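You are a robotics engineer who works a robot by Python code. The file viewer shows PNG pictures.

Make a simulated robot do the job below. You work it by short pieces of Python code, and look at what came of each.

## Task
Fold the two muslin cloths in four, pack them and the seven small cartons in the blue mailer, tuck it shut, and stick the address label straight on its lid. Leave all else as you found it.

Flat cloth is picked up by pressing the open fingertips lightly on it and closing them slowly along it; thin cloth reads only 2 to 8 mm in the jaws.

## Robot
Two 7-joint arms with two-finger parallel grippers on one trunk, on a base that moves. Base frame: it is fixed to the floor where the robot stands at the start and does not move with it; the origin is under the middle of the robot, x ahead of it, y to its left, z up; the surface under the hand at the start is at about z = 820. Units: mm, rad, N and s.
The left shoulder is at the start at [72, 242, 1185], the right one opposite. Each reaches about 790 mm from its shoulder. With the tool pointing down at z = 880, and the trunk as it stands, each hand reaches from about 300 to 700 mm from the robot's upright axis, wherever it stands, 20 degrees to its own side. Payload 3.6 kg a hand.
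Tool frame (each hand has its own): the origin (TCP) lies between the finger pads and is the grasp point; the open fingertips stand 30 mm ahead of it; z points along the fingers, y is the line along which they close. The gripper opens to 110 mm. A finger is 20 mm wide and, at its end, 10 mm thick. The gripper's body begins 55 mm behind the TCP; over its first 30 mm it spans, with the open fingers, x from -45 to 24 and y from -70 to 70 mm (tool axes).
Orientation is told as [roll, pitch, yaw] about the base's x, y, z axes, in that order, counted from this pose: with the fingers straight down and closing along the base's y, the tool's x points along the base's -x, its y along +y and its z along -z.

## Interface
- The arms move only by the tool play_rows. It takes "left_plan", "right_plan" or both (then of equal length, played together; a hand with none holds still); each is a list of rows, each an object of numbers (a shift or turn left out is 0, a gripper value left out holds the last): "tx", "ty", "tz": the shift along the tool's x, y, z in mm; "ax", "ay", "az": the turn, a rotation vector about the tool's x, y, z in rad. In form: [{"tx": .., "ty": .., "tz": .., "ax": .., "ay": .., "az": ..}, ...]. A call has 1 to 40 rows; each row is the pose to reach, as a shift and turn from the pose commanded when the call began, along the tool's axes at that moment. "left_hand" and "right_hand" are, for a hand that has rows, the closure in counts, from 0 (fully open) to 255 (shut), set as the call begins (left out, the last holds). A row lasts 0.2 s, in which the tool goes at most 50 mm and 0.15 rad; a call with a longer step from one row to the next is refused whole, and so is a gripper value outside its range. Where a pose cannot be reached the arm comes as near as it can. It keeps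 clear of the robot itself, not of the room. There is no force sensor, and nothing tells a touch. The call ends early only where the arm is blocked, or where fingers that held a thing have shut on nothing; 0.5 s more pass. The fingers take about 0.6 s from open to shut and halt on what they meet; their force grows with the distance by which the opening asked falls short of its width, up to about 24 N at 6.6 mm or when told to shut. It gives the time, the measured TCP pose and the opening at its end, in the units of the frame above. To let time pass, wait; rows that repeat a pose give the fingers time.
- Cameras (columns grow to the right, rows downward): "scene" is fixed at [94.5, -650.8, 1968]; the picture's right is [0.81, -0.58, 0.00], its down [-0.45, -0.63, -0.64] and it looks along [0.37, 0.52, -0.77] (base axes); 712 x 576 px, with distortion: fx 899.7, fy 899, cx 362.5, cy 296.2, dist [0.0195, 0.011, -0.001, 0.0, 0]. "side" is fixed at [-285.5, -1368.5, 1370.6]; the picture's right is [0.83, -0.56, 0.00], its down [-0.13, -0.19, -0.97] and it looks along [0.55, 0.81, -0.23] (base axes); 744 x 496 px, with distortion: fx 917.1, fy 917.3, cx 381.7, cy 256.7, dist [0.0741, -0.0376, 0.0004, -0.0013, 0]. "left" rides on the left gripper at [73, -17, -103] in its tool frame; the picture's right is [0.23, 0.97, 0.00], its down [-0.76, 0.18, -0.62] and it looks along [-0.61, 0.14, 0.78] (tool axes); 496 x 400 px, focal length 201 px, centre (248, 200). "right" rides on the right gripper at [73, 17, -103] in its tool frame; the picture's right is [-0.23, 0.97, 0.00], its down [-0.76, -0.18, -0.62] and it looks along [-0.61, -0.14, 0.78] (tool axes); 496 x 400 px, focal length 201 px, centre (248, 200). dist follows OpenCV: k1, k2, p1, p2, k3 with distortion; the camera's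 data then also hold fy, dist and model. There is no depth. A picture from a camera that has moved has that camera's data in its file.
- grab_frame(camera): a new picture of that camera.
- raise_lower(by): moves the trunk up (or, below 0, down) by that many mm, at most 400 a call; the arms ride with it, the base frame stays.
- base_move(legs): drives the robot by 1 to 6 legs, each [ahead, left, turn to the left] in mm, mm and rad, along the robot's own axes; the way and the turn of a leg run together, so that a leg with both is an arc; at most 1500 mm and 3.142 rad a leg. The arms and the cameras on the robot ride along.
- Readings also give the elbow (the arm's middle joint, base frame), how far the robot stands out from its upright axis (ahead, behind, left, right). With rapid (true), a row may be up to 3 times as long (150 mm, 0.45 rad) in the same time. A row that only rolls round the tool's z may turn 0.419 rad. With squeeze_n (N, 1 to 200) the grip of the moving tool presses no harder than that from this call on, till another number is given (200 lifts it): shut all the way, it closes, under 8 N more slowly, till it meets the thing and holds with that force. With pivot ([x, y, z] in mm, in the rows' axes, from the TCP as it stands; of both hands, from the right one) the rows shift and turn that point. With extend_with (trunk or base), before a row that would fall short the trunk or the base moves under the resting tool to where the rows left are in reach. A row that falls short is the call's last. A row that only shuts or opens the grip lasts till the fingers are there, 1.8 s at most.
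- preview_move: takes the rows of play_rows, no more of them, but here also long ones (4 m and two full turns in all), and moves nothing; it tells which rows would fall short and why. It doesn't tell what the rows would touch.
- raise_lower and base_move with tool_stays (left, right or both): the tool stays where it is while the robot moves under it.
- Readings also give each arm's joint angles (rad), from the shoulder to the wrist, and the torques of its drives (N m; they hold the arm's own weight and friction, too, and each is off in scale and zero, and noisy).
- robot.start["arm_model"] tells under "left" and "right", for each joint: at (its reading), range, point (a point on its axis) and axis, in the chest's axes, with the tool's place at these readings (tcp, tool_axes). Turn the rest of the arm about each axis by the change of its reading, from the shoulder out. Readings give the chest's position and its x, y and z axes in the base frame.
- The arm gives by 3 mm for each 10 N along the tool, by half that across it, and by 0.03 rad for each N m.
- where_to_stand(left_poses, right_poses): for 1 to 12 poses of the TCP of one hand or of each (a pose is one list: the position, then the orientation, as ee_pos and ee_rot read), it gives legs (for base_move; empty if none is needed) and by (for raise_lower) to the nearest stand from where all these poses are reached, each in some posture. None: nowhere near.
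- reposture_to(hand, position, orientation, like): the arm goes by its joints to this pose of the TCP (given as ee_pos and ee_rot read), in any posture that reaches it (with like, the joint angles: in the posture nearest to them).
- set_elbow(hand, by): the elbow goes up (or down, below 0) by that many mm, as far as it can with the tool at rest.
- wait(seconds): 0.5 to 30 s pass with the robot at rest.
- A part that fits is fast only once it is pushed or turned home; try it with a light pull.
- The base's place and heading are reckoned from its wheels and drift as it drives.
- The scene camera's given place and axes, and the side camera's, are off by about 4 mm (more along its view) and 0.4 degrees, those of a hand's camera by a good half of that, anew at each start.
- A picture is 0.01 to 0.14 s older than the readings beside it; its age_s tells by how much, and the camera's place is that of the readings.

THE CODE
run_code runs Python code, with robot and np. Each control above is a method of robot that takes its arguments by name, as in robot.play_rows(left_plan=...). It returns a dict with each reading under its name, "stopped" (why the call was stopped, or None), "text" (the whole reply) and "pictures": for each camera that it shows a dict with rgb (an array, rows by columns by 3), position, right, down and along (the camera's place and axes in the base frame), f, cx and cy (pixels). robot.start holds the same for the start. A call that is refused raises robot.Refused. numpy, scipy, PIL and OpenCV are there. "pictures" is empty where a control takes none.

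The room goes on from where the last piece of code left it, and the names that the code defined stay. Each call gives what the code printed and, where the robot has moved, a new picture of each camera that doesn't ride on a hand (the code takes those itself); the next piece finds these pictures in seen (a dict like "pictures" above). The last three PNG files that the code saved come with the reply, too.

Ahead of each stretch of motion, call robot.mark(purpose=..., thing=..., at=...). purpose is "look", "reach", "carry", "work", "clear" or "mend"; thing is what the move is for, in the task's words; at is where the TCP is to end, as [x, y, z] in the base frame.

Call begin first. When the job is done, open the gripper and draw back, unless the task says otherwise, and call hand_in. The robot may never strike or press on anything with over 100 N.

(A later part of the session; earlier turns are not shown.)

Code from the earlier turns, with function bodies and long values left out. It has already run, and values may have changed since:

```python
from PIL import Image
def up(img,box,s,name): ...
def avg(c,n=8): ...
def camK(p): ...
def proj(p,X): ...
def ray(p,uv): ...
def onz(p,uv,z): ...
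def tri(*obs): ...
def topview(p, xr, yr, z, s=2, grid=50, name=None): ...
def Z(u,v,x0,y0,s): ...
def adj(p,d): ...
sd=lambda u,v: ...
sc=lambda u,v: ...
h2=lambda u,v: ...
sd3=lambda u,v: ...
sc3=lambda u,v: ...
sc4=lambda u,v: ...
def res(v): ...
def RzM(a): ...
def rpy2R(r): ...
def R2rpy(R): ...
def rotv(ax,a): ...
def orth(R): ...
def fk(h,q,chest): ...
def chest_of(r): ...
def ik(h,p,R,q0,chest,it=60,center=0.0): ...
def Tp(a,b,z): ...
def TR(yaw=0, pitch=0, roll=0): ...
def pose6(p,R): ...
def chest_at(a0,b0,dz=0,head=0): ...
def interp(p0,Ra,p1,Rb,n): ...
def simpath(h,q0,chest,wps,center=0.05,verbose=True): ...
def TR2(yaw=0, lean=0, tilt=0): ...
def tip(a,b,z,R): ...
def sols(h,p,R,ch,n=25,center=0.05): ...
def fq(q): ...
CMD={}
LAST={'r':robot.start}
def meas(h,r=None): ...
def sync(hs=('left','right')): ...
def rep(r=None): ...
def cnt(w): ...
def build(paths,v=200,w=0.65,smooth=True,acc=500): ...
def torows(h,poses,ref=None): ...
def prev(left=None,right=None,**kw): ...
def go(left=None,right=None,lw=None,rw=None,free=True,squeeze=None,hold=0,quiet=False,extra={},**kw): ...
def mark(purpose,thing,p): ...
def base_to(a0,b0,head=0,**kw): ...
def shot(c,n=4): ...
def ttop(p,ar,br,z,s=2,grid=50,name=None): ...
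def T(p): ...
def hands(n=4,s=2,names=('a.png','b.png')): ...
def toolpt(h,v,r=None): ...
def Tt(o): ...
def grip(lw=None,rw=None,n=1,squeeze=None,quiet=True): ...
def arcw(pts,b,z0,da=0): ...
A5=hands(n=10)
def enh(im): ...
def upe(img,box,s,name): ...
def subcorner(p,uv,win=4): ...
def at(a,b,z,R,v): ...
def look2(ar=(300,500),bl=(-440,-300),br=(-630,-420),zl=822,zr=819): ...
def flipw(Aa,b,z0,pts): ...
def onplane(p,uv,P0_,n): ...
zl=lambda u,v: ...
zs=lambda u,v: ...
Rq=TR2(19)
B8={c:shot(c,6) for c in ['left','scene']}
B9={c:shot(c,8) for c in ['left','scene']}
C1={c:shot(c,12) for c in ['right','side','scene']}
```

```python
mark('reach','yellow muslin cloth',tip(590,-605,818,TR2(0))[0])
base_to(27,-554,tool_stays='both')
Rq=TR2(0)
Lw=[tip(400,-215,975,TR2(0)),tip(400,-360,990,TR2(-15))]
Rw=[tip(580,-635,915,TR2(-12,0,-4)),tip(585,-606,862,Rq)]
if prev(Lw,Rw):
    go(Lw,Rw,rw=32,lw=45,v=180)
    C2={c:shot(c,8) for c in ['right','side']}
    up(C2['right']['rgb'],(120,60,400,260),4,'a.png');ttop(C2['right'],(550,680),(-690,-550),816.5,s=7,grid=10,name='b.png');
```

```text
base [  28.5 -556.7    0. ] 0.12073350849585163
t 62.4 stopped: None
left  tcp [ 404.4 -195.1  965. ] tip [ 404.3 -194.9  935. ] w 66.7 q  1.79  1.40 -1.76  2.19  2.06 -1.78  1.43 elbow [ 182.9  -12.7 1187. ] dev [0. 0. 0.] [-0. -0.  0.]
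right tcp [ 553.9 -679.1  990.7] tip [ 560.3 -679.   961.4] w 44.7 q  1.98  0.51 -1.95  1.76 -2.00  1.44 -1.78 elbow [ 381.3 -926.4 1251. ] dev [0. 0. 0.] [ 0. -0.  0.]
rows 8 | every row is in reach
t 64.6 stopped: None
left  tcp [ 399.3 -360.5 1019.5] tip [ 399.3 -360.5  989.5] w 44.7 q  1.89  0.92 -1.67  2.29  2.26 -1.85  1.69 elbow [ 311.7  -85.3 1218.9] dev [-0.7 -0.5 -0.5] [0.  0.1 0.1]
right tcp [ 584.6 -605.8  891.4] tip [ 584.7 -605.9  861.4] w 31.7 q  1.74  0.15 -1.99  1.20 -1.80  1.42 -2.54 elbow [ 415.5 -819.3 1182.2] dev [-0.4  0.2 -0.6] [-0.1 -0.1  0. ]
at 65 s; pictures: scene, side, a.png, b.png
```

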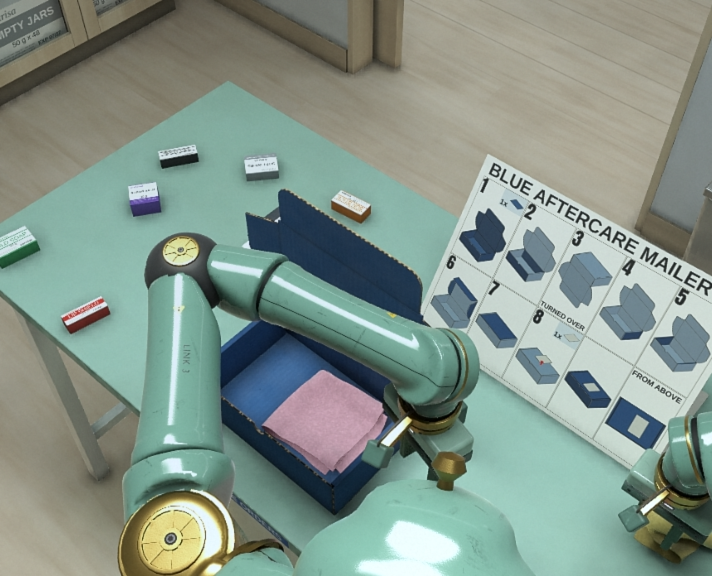

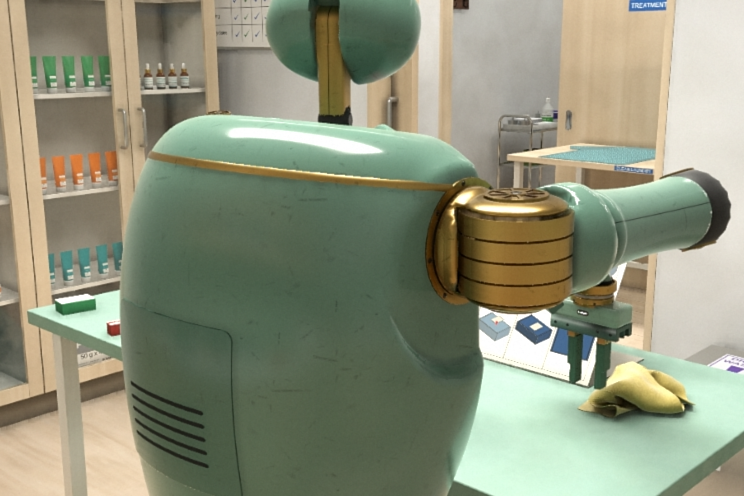

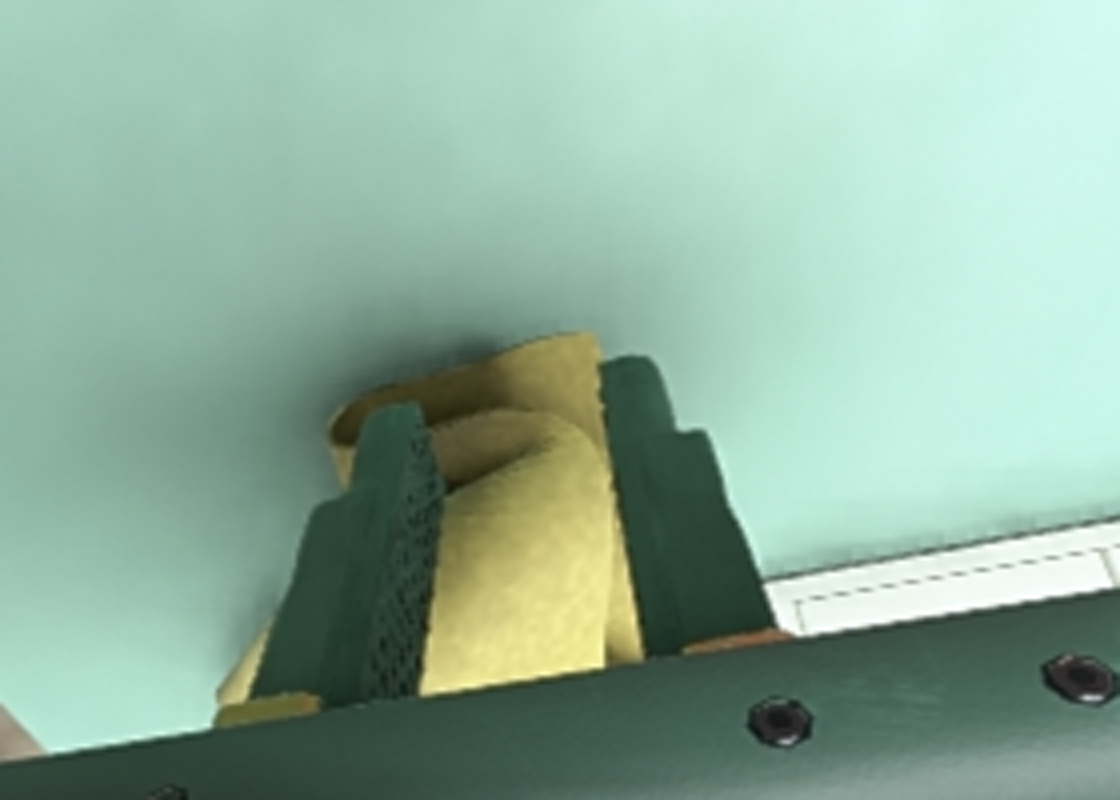

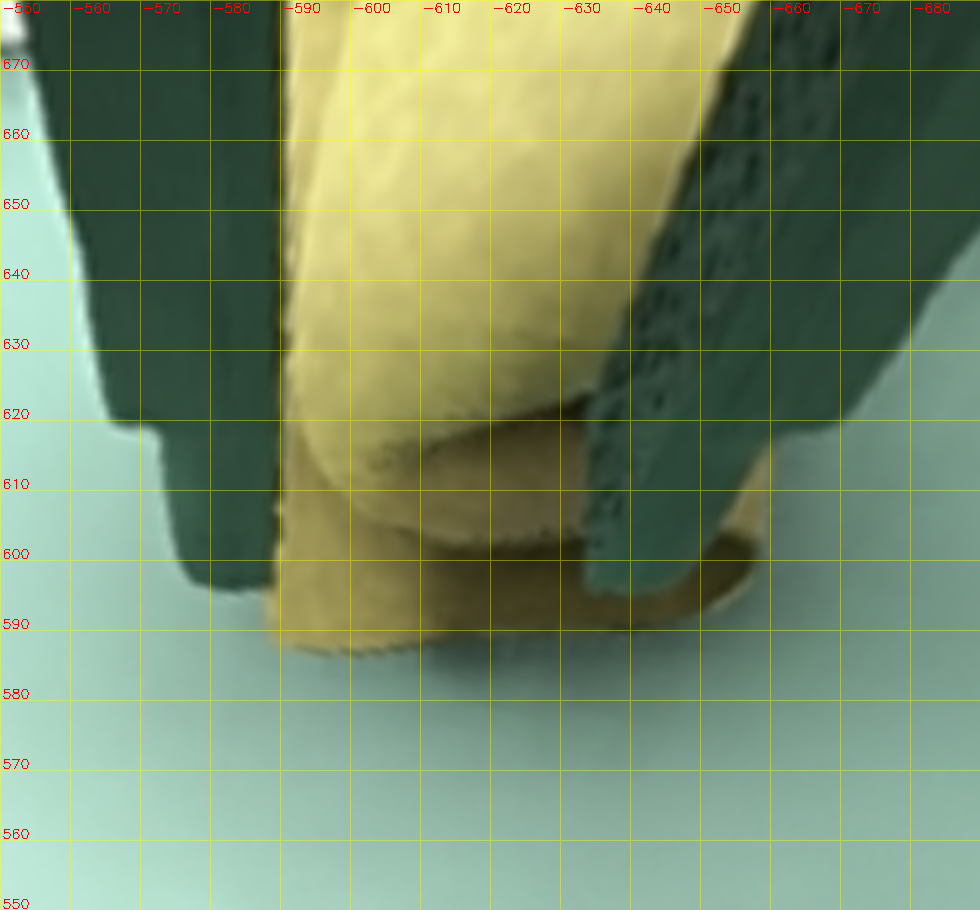

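```python
def edgepts(p,z,pts): return np.array([T(onz(p,uv,z))[:2] for uv in pts])
e1=[Z(u,v,250,40,8) for u,v in [(575,330),(530,282),(475,265),(400,290),(330,328),(275,395),(215,470)]]
def fromtop(p,ar1,br1,s,z,u,v): return proj(p,Tp(ar1-v/s,br1-u/s,z))[0]
e2=[fromtop(C2['right'],680,-550,7,816.5,u,v) for u,v in [(293,400),(315,455),(350,500),(420,533),(490,545),(570,540)]]
e3=[Z(u,v,410,110,8) for u,v in [(420,292),(340,335),(285,410),(265,490),(290,580),(335,670)]]
for z in [822,828,834,840]:
    print(z); print(edgepts(C1['right'],z,e1).tolist().__repr__()[:0],np.round(edgepts(C1['right'],z,e1)).tolist()); print(np.round(edgepts(C2['right'],z,e2)).tolist()); print(np.round(edgepts(A5['right'],z,e3)).tolist())
print('A',T(onz(C1['right'],Z(447,88,250,40,8),816.5)),T(onz(A5['right'],Z(140,315,410,110,8),816.5)),T(onz(C2['right'],Z(600,333,120,60,4),816.5)))
```

```text
822
 [[626.0, -591.0], [615.0, -593.0], [607.0, -598.0], [602.0, -608.0], [598.0, -618.0], [600.0, -629.0], [602.0, -643.0]]
[[619.0, -592.0], [612.0, -595.0], [606.0, -600.0], [601.0, -609.0], [599.0, -619.0], [600.0, -630.0]]
[[628.0, -592.0], [614.0, -595.0], [604.0, -603.0], [601.0, -613.0], [605.0, -627.0], [614.0, -642.0]]
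828
 [[623.0, -592.0], [612.0, -594.0], [604.0, -598.0], [599.0, -608.0], [596.0, -618.0], [597.0, -629.0], [599.0, -642.0]]
[[616.0, -592.0], [608.0, -595.0], [602.0, -599.0], [598.0, -609.0], [596.0, -618.0], [597.0, -629.0]]
[[618.0, -590.0], [604.0, -593.0], [595.0, -601.0], [591.0, -611.0], [596.0, -624.0], [604.0, -638.0]]
834
 [[619.0, -592.0], [609.0, -594.0], [601.0, -599.0], [596.0, -609.0], [593.0, -619.0], [594.0, -629.0], [596.0, -642.0]]
[[612.0, -592.0], [605.0, -594.0], [599.0, -599.0], [595.0, -608.0], [593.0, -617.0], [594.0, -627.0]]
[[608.0, -589.0], [594.0, -592.0], [585.0, -599.0], [582.0, -609.0], [586.0, -621.0], [594.0, -635.0]]
840
 [[616.0, -593.0], [606.0, -595.0], [598.0, -600.0], [593.0, -609.0], [590.0, -619.0], [591.0, -629.0], [593.0, -642.0]]
[[608.0, -592.0], [601.0, -594.0], [596.0, -599.0], [592.0, -607.0], [590.0, -616.0], [591.0, -626.0]]
[[597.0, -588.0], [584.0, -590.0], [576.0, -597.0], [573.0, -606.0], [577.0, -618.0], [584.0, -632.0]]
A [ 587.2 -588.8  816.5] [ 586.8 -586.4  816.5] [ 588.7 -587.2  816.5]
at 65 s; pictures: none, as the robot has not moved
```

```python
Rq=TR2(-10.5,0,3)
go(right=[tip(587,-608,835,Rq),tip(590.5,-608.5,824,Rq),tip(590.5,-608.5,814.3,Rq)],v=[90,50,30],free=False)
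d=T(meas('right')[0]-CMD['right'][0])
if d[2]<1.2: go(right=[tip(590.5,-608.5,812,Rq)],v=30,free=False)
C3=shot('right'); i1=up(C3['rgb'],(170,100,330,240),4,'a.png')
for w in [23,14]: grip(rw=w)
C4=shot('right'); i2=up(C4['rgb'],(170,100,330,240),4,'a.png'); Image.fromarray(np.hstack([i1,i2])).save('a.png')
up(shot('side')['rgb'],(550,340,705,440),8,'b.png');
```

```text
t 66.3 stopped: None
left  tcp [ 399.2 -359.6 1019.9] tip [ 399.2 -359.7  989.9] w 44.7 q  1.89  0.92 -1.67  2.29  2.26 -1.85  1.69 elbow [ 311.1  -84.  1219. ] dev [-0.1  0.8  0.4] [-0.1 -0.1  0. ]
right tcp [ 592.6 -608.7  846.8] tip [ 591.  -608.6  816.8] w 31.9 q  1.63  0.09 -1.99  1.00 -1.77  1.42 -2.48 elbow [ 413.7 -799.4 1146.1] dev [ 0.5 -0.2  2.5] [ 0.1 -0.1  0.1]
t 66.8 w 44.7 22.2 None
t 67.4 w 44.7 13.0 None
at 67 s; pictures: scene, side, a.png, b.png
```

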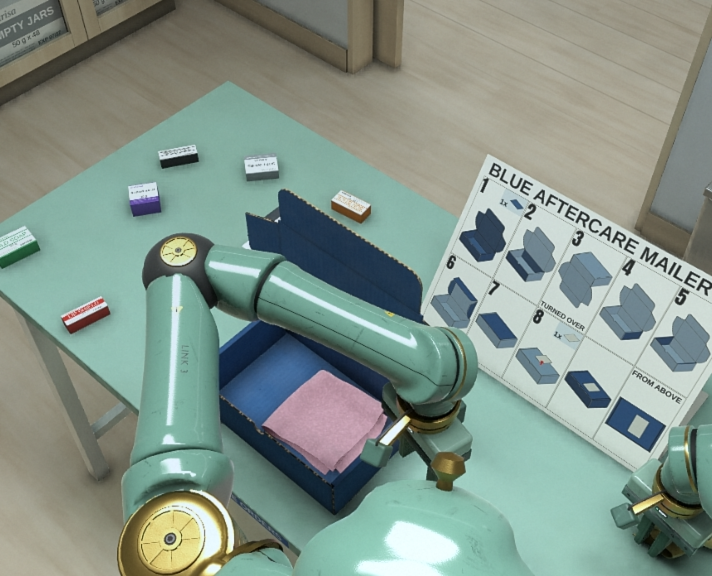

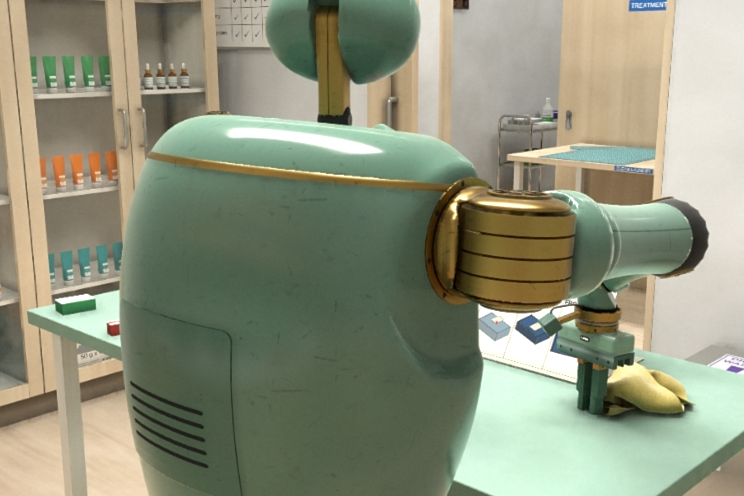

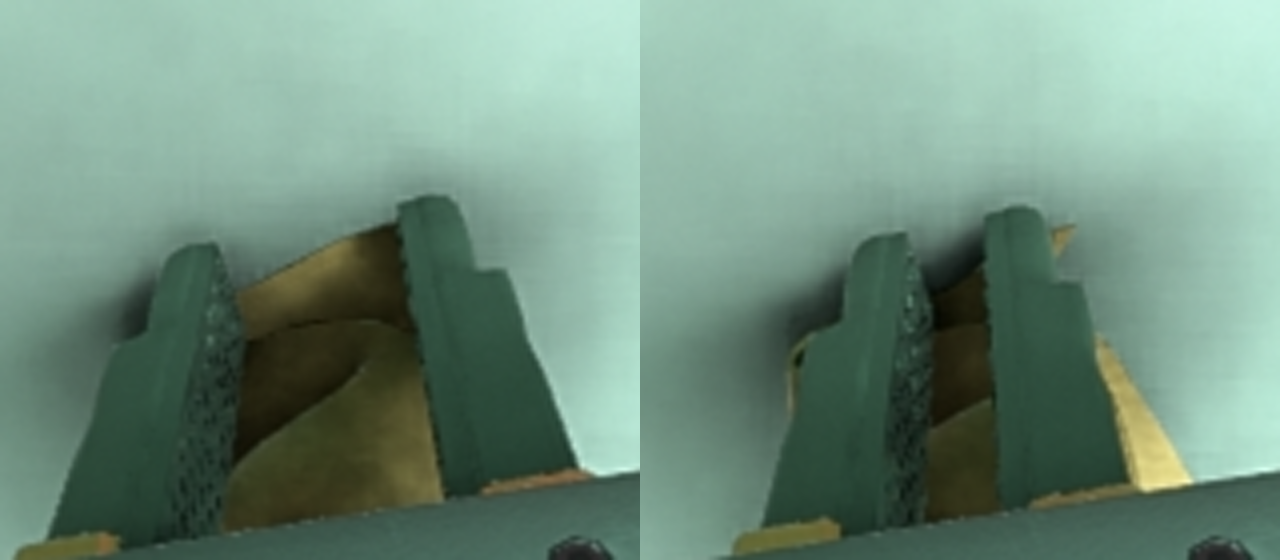

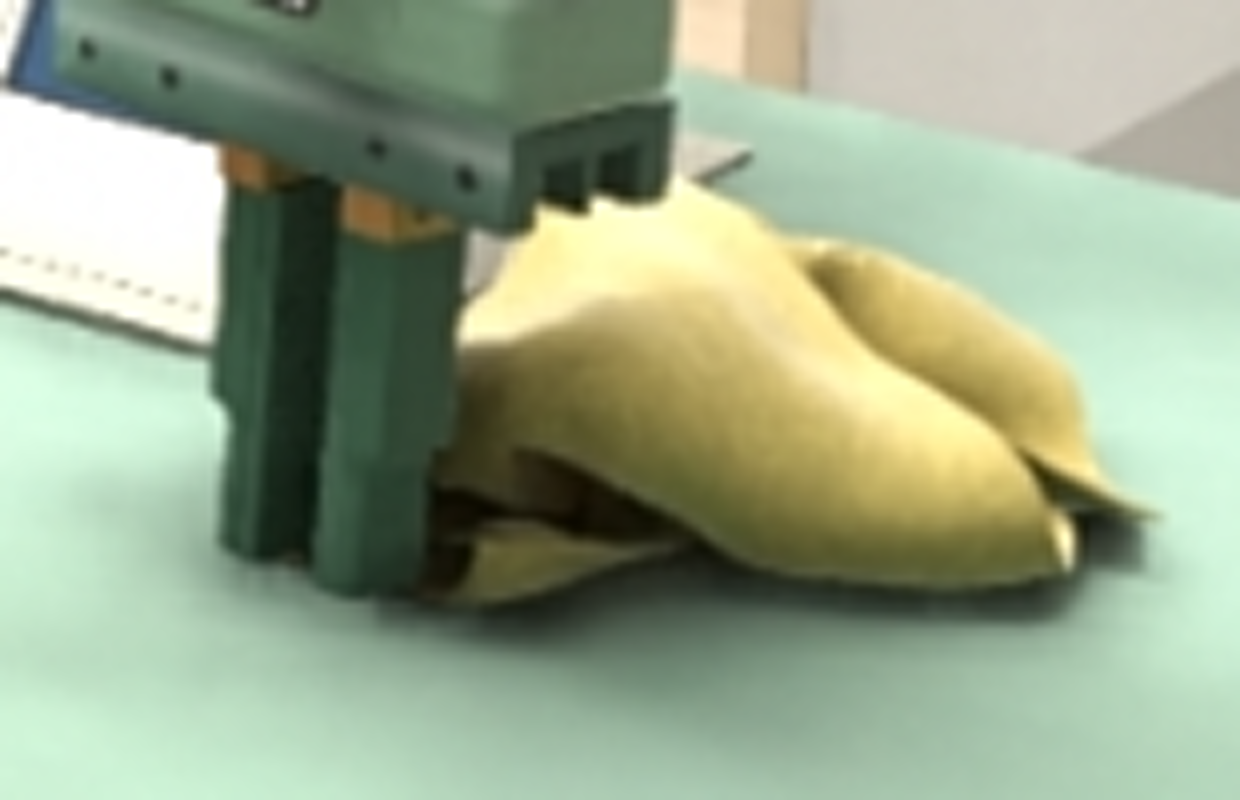

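```python
grip(rw=0)
C5=shot('right'); i1=up(C5['rgb'],(170,100,330,240),4,'a.png')
if LAST['r']['right_gripper_width']>1.2:
    mark('work','yellow muslin cloth',tip(480,-640,1230,TR2(-20))[0])
    go(right=[tip(588,-608,835,Rq),tip(575,-610,870,Rq)],v=70)
    C6=shot('right'); i2=up(C6['rgb'],(170,100,330,240),4,'a.png'); Image.fromarray(np.hstack([i1,i2])).save('a.png')
up(shot('side')['rgb'],(550,340,705,440),8,'b.png');
```

```text
t 68.2 w 44.7 0.0 None
at 68 s; pictures: scene, side, a.png, b.png
```

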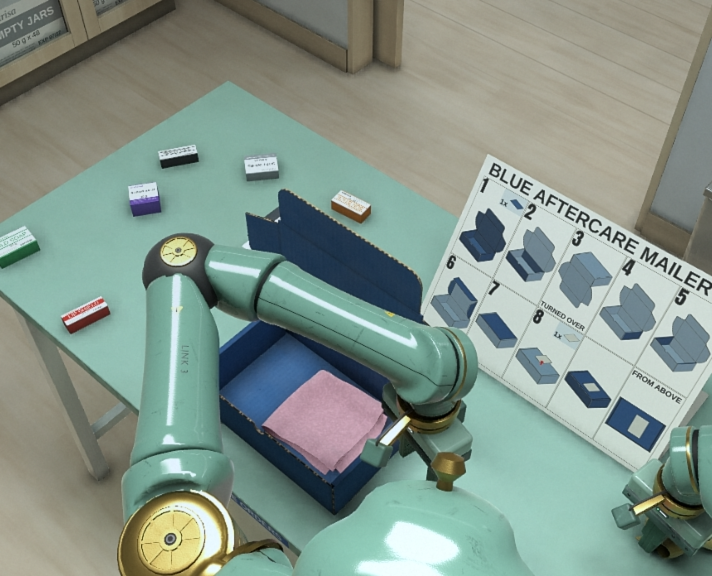

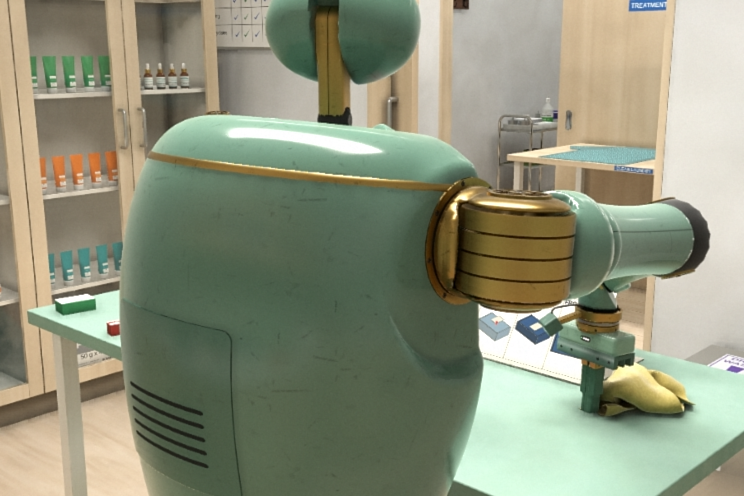

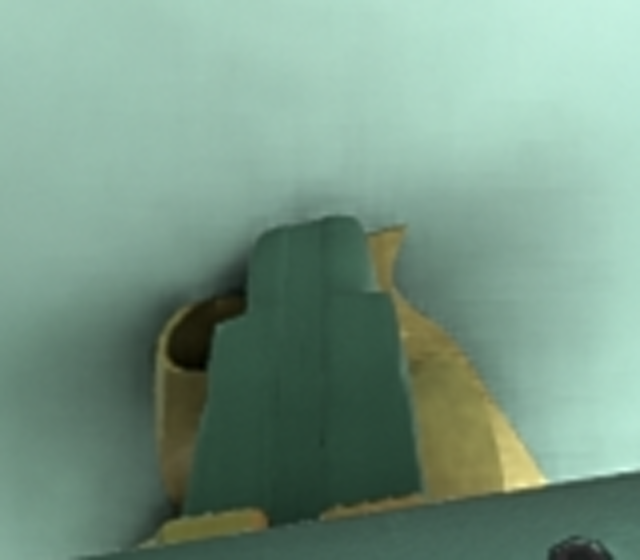

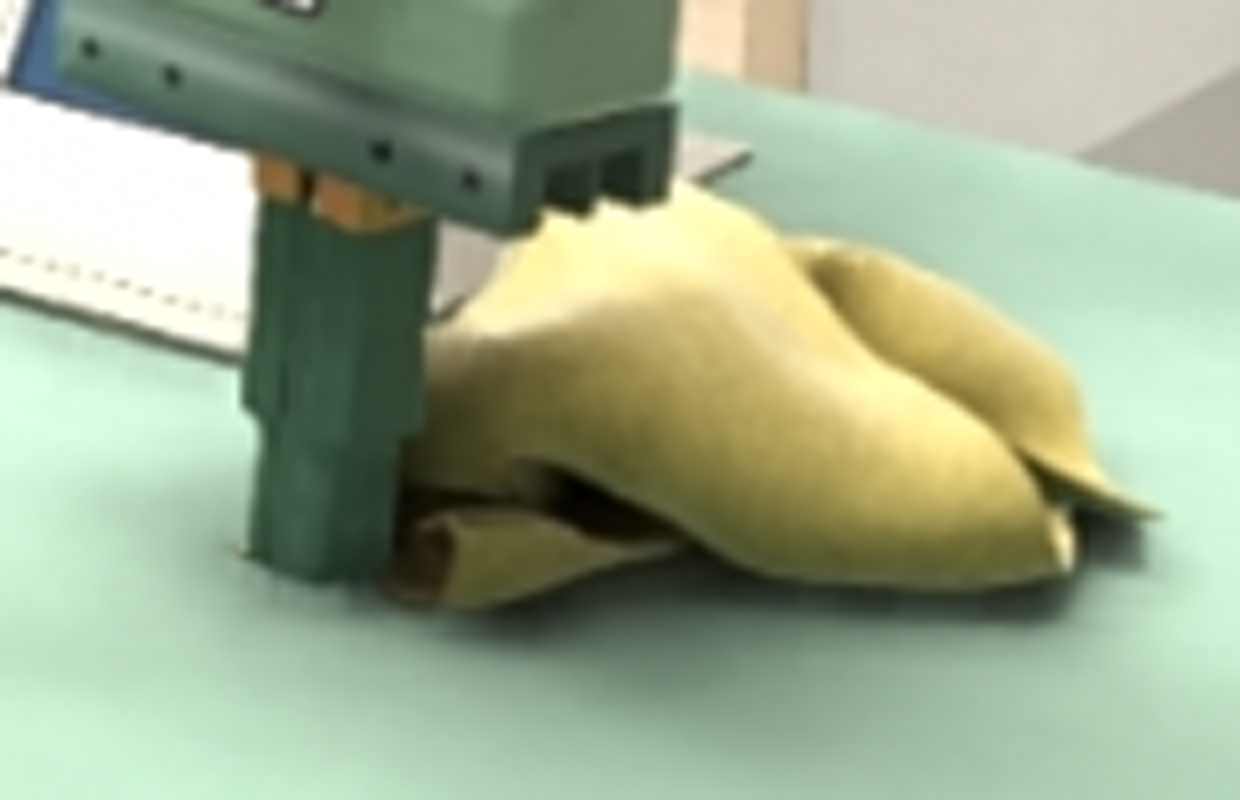

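```python
Rw=[tip(586,-606,845,TR2(-20,0,2)),tip(588,-594,862,TR2(-80)),tip(593,-592,850,TR2(-135))]
if prev(right=Rw,w=.74):
    mark('mend','yellow muslin cloth',tip(595,-594,816,TR2(-135))[0])
    go(right=Rw,rw=8,v=120,w=.74)
    C6=shot('right',8); upe(C6['rgb'],(150,80,370,240),5,'a.png'); ttop(C6,(560,680),(-680,-560),816.5,s=7,grid=10,name='b.png')
    up(shot('side')['rgb'],(550,340,705,440),8,'c.png');
```

```text
rows 17 | every row is in reach
t 72.6 stopped: None
left  tcp [ 399.7 -359.5 1019.7] tip [ 399.7 -359.6  989.7] w 44.7 q  1.89  0.92 -1.67  2.29  2.26 -1.85  1.69 elbow [ 311.1  -84.  1219. ] dev [0.3 1.  0.2] [-0.1 -0.1  0. ]
right tcp [ 593.9 -590.9  879.7] tip [ 593.7 -590.9  849.7] w 7.9 q  1.64  0.10 -1.87  1.07 -1.91  1.50 -0.26 elbow [ 414.2 -801.7 1155. ] dev [ 0.9  1.1 -0.3] [0.1 0.4 0.3]
at 73 s; pictures: scene, side, a.png, b.png, c.png
```

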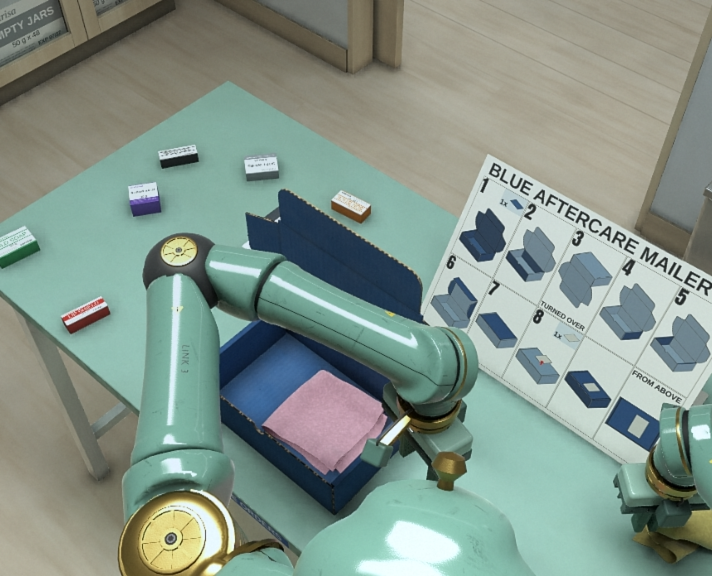

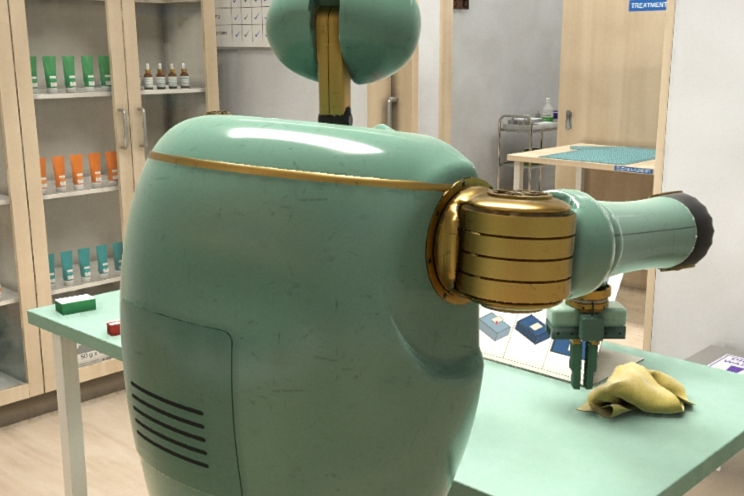

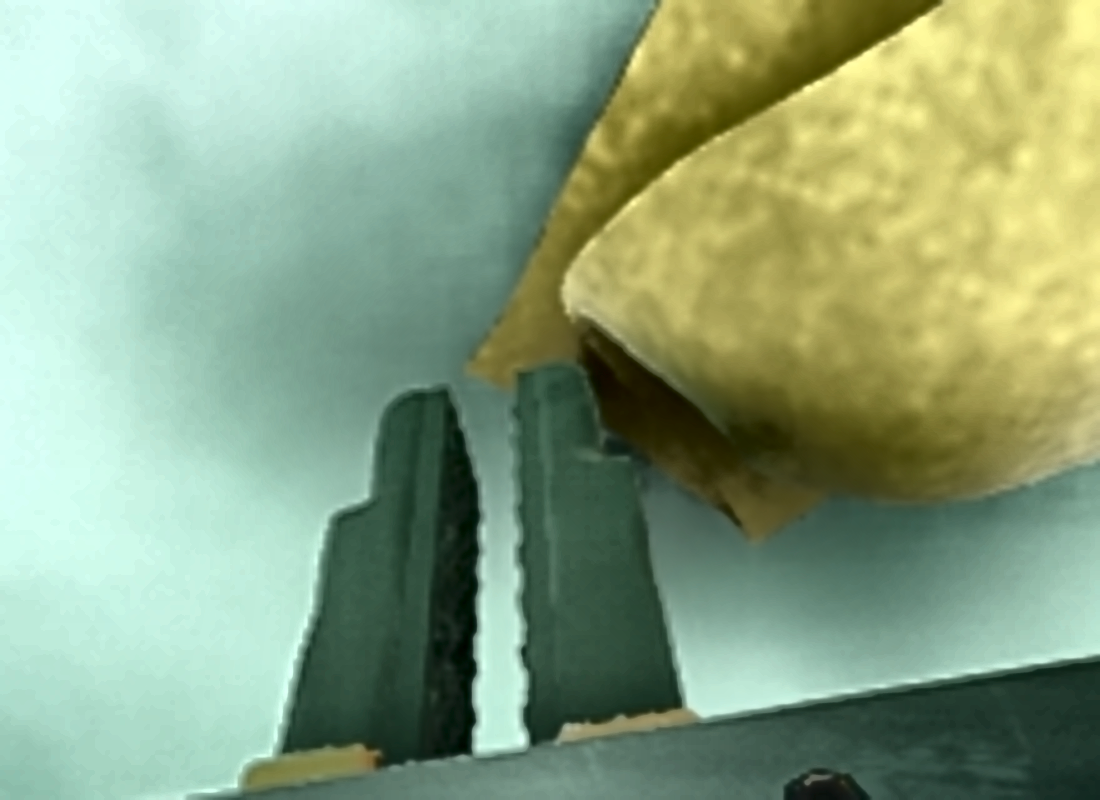

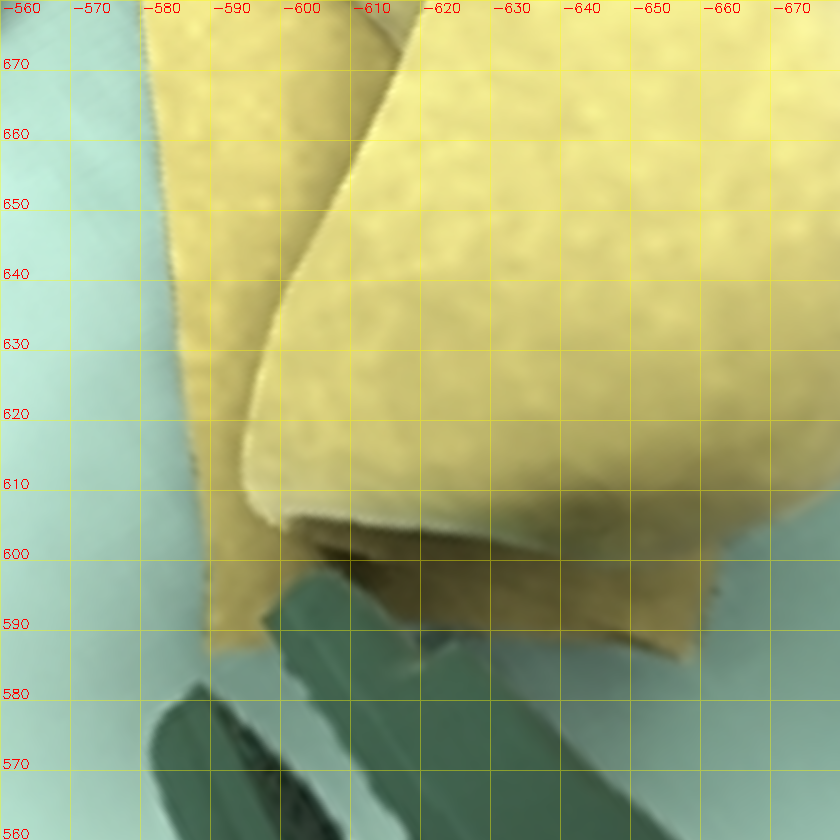

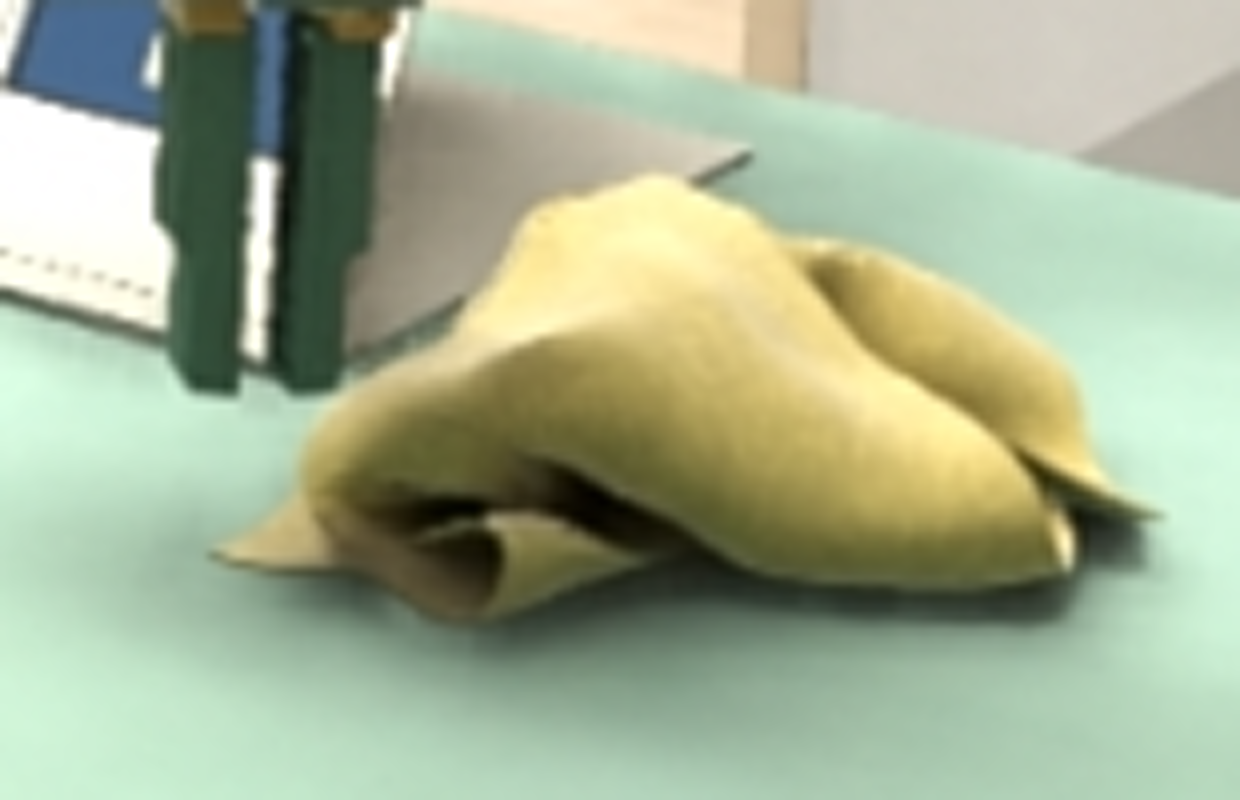

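```python
Rd=TR2(-135); Rd5=Rd@rotv([1,0,0],np.radians(-5))
go(right=[tip(591,-593,830,Rd5),tip(594,-596,822,Rd5),tip(594,-596,815.2,Rd5)],rw=0,v=[70,40,30],free=False)
go(right=[tip(594,-596,816.3,Rd5)],rw=30,v=30,free=False,quiet=True)
go(right=[tip(594,-596,817.5,Rd5)],rw=60,v=30,free=False,hold=1)
C7=shot('right',8); upe(C7['rgb'],(130,70,390,240),4.5,'a.png'); ttop(C7,(540,680),(-680,-540),816.5,s=6,grid=10,name='b.png')
up(shot('side')['rgb'],(540,340,705,440),8,'c.png');
```

```text
t 74.1 stopped: None
left  tcp [ 399.4 -359.6 1019.9] tip [ 399.3 -359.6  989.9] w 44.7 q  1.89  0.92 -1.67  2.29  2.26 -1.85  1.69 elbow [ 311.1  -84.  1219. ] dev [0.  0.9 0.4] [-0.1 -0.1  0. ]
right tcp [ 592.3 -594.4  847. ] tip [ 594.2 -596.2  817.1] w 0.0 q  1.60  0.08 -1.93  1.08 -2.00  1.44 -0.15 elbow [ 412.5 -795.4 1141.1] dev [ 0.1 -0.2  1.9] [ 0.1 -0.2 -0.1]
t 75.3 stopped: None
left  tcp [ 399.5 -359.7 1019.8] tip [ 399.5 -359.8  989.8] w 44.7 q  1.89  0.92 -1.67  2.29  2.26 -1.85  1.69 elbow [ 311.1  -84.  1219. ] dev [0.2 0.8 0.3] [-0.1 -0.1  0. ]
right tcp [ 592.2 -594.8  849.4] tip [ 594.2 -596.4  819.5] w 59.4 q  1.61  0.08 -1.93  1.09 -2.00  1.44 -0.15 elbow [ 413.2 -797.4 1141.7] dev [ 0.  -0.6  2. ] [ 0.3 -0.2 -0.1]
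at 76 s; pictures: scene, side, a.png, b.png, c.png
```

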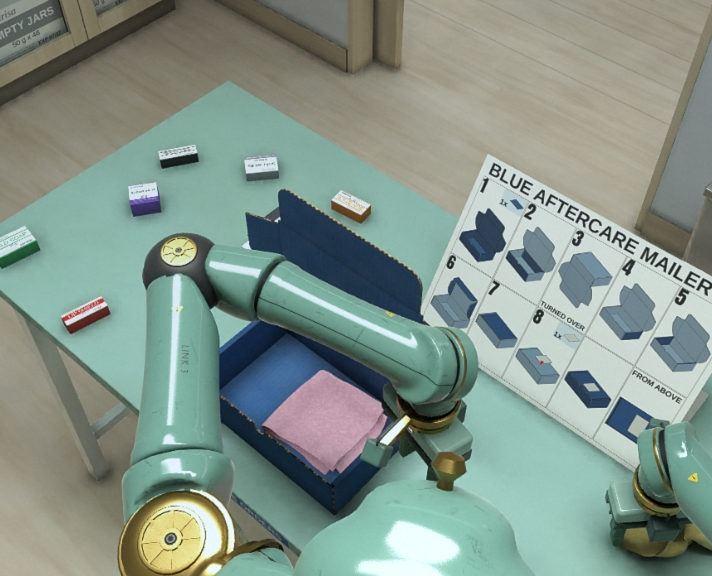

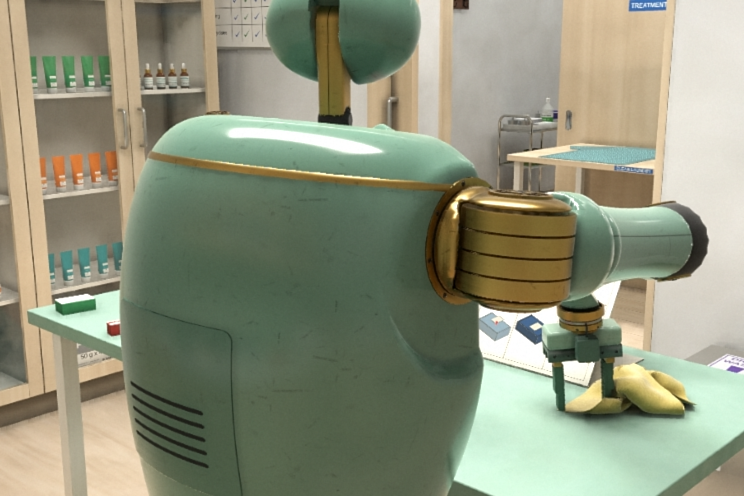

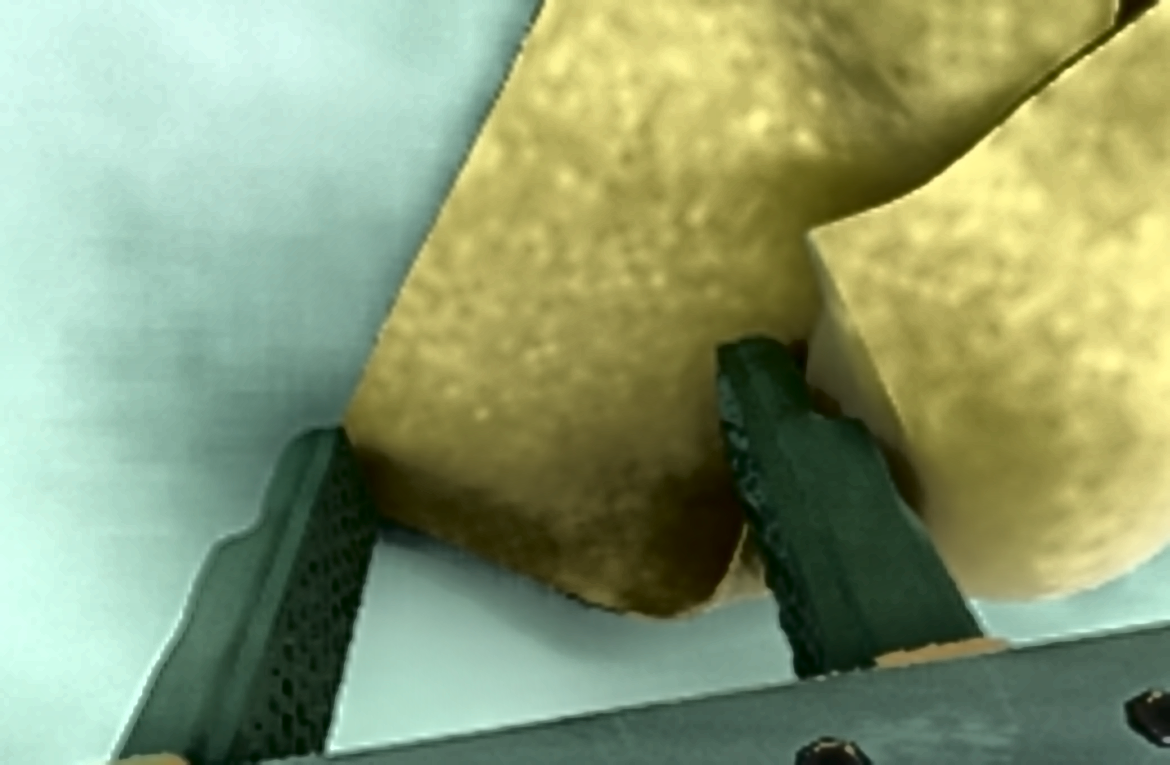

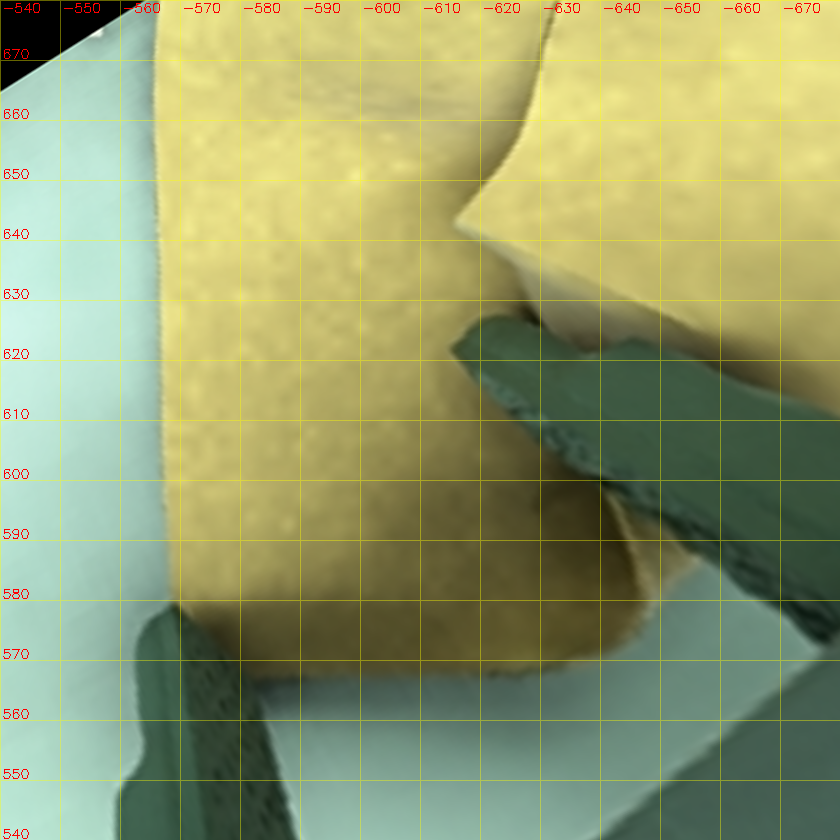

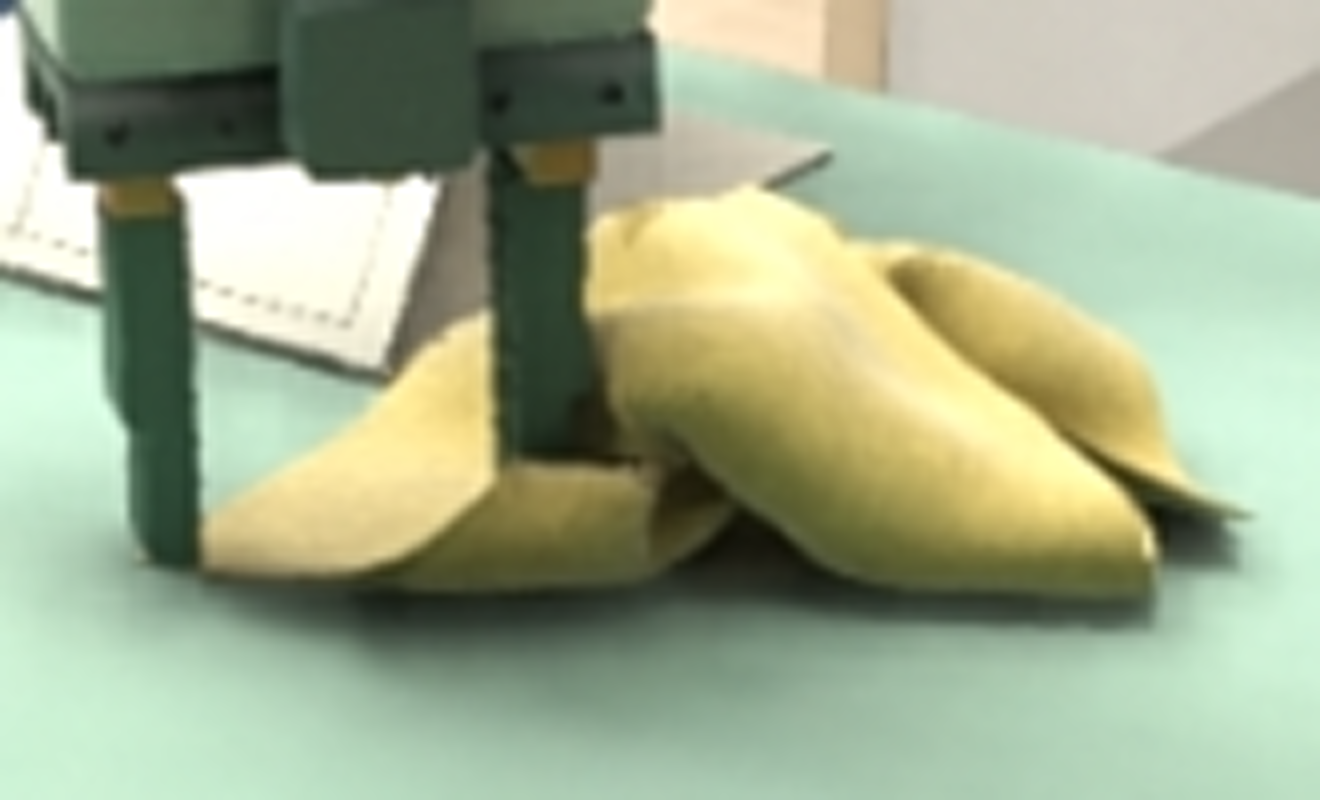

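```python
go(right=[tip(593,-595,816.8,Rd5)],rw=50,v=30,free=False,quiet=True)
go(right=[tip(593,-595,814.3,Rd)],v=30,free=False)
for w in [38,26,15]: grip(rw=w)
C8=shot('right',6); i1=up(C8['rgb'],(170,100,330,240),4,'a.png')
grip(rw=0)
C9=shot('right',6); i2=up(C9['rgb'],(170,100,330,240),4,'a.png'); Image.fromarray(np.hstack([i1,i2])).save('a.png')
up(shot('side')['rgb'],(540,340,705,440),8,'c.png');
```

```text
t 77.0 stopped: None
left  tcp [ 399.5 -359.5 1019.8] tip [ 399.5 -359.5  989.8] w 44.7 q  1.89  0.92 -1.67  2.29  2.26 -1.85  1.69 elbow [ 311.1  -84.  1219. ] dev [0.1 1.  0.3] [-0.1 -0.1  0. ]
right tcp [ 592.7 -595.8  846.5] tip [ 592.8 -595.7  816.5] w 49.5 q  1.58  0.10 -1.89  1.04 -1.94  1.44 -0.23 elbow [ 411.3 -801.1 1135.1] dev [-0.3 -0.8  2.2] [ 0.1 -0.3 -0.5]
t 77.8 w 44.7 36.3 None
t 79.0 w 44.7 25.3 None
t 79.8 w 44.7 13.0 None
t 80.6 w 44.7 2.4 None
at 81 s; pictures: scene, side, a.png, c.png
```

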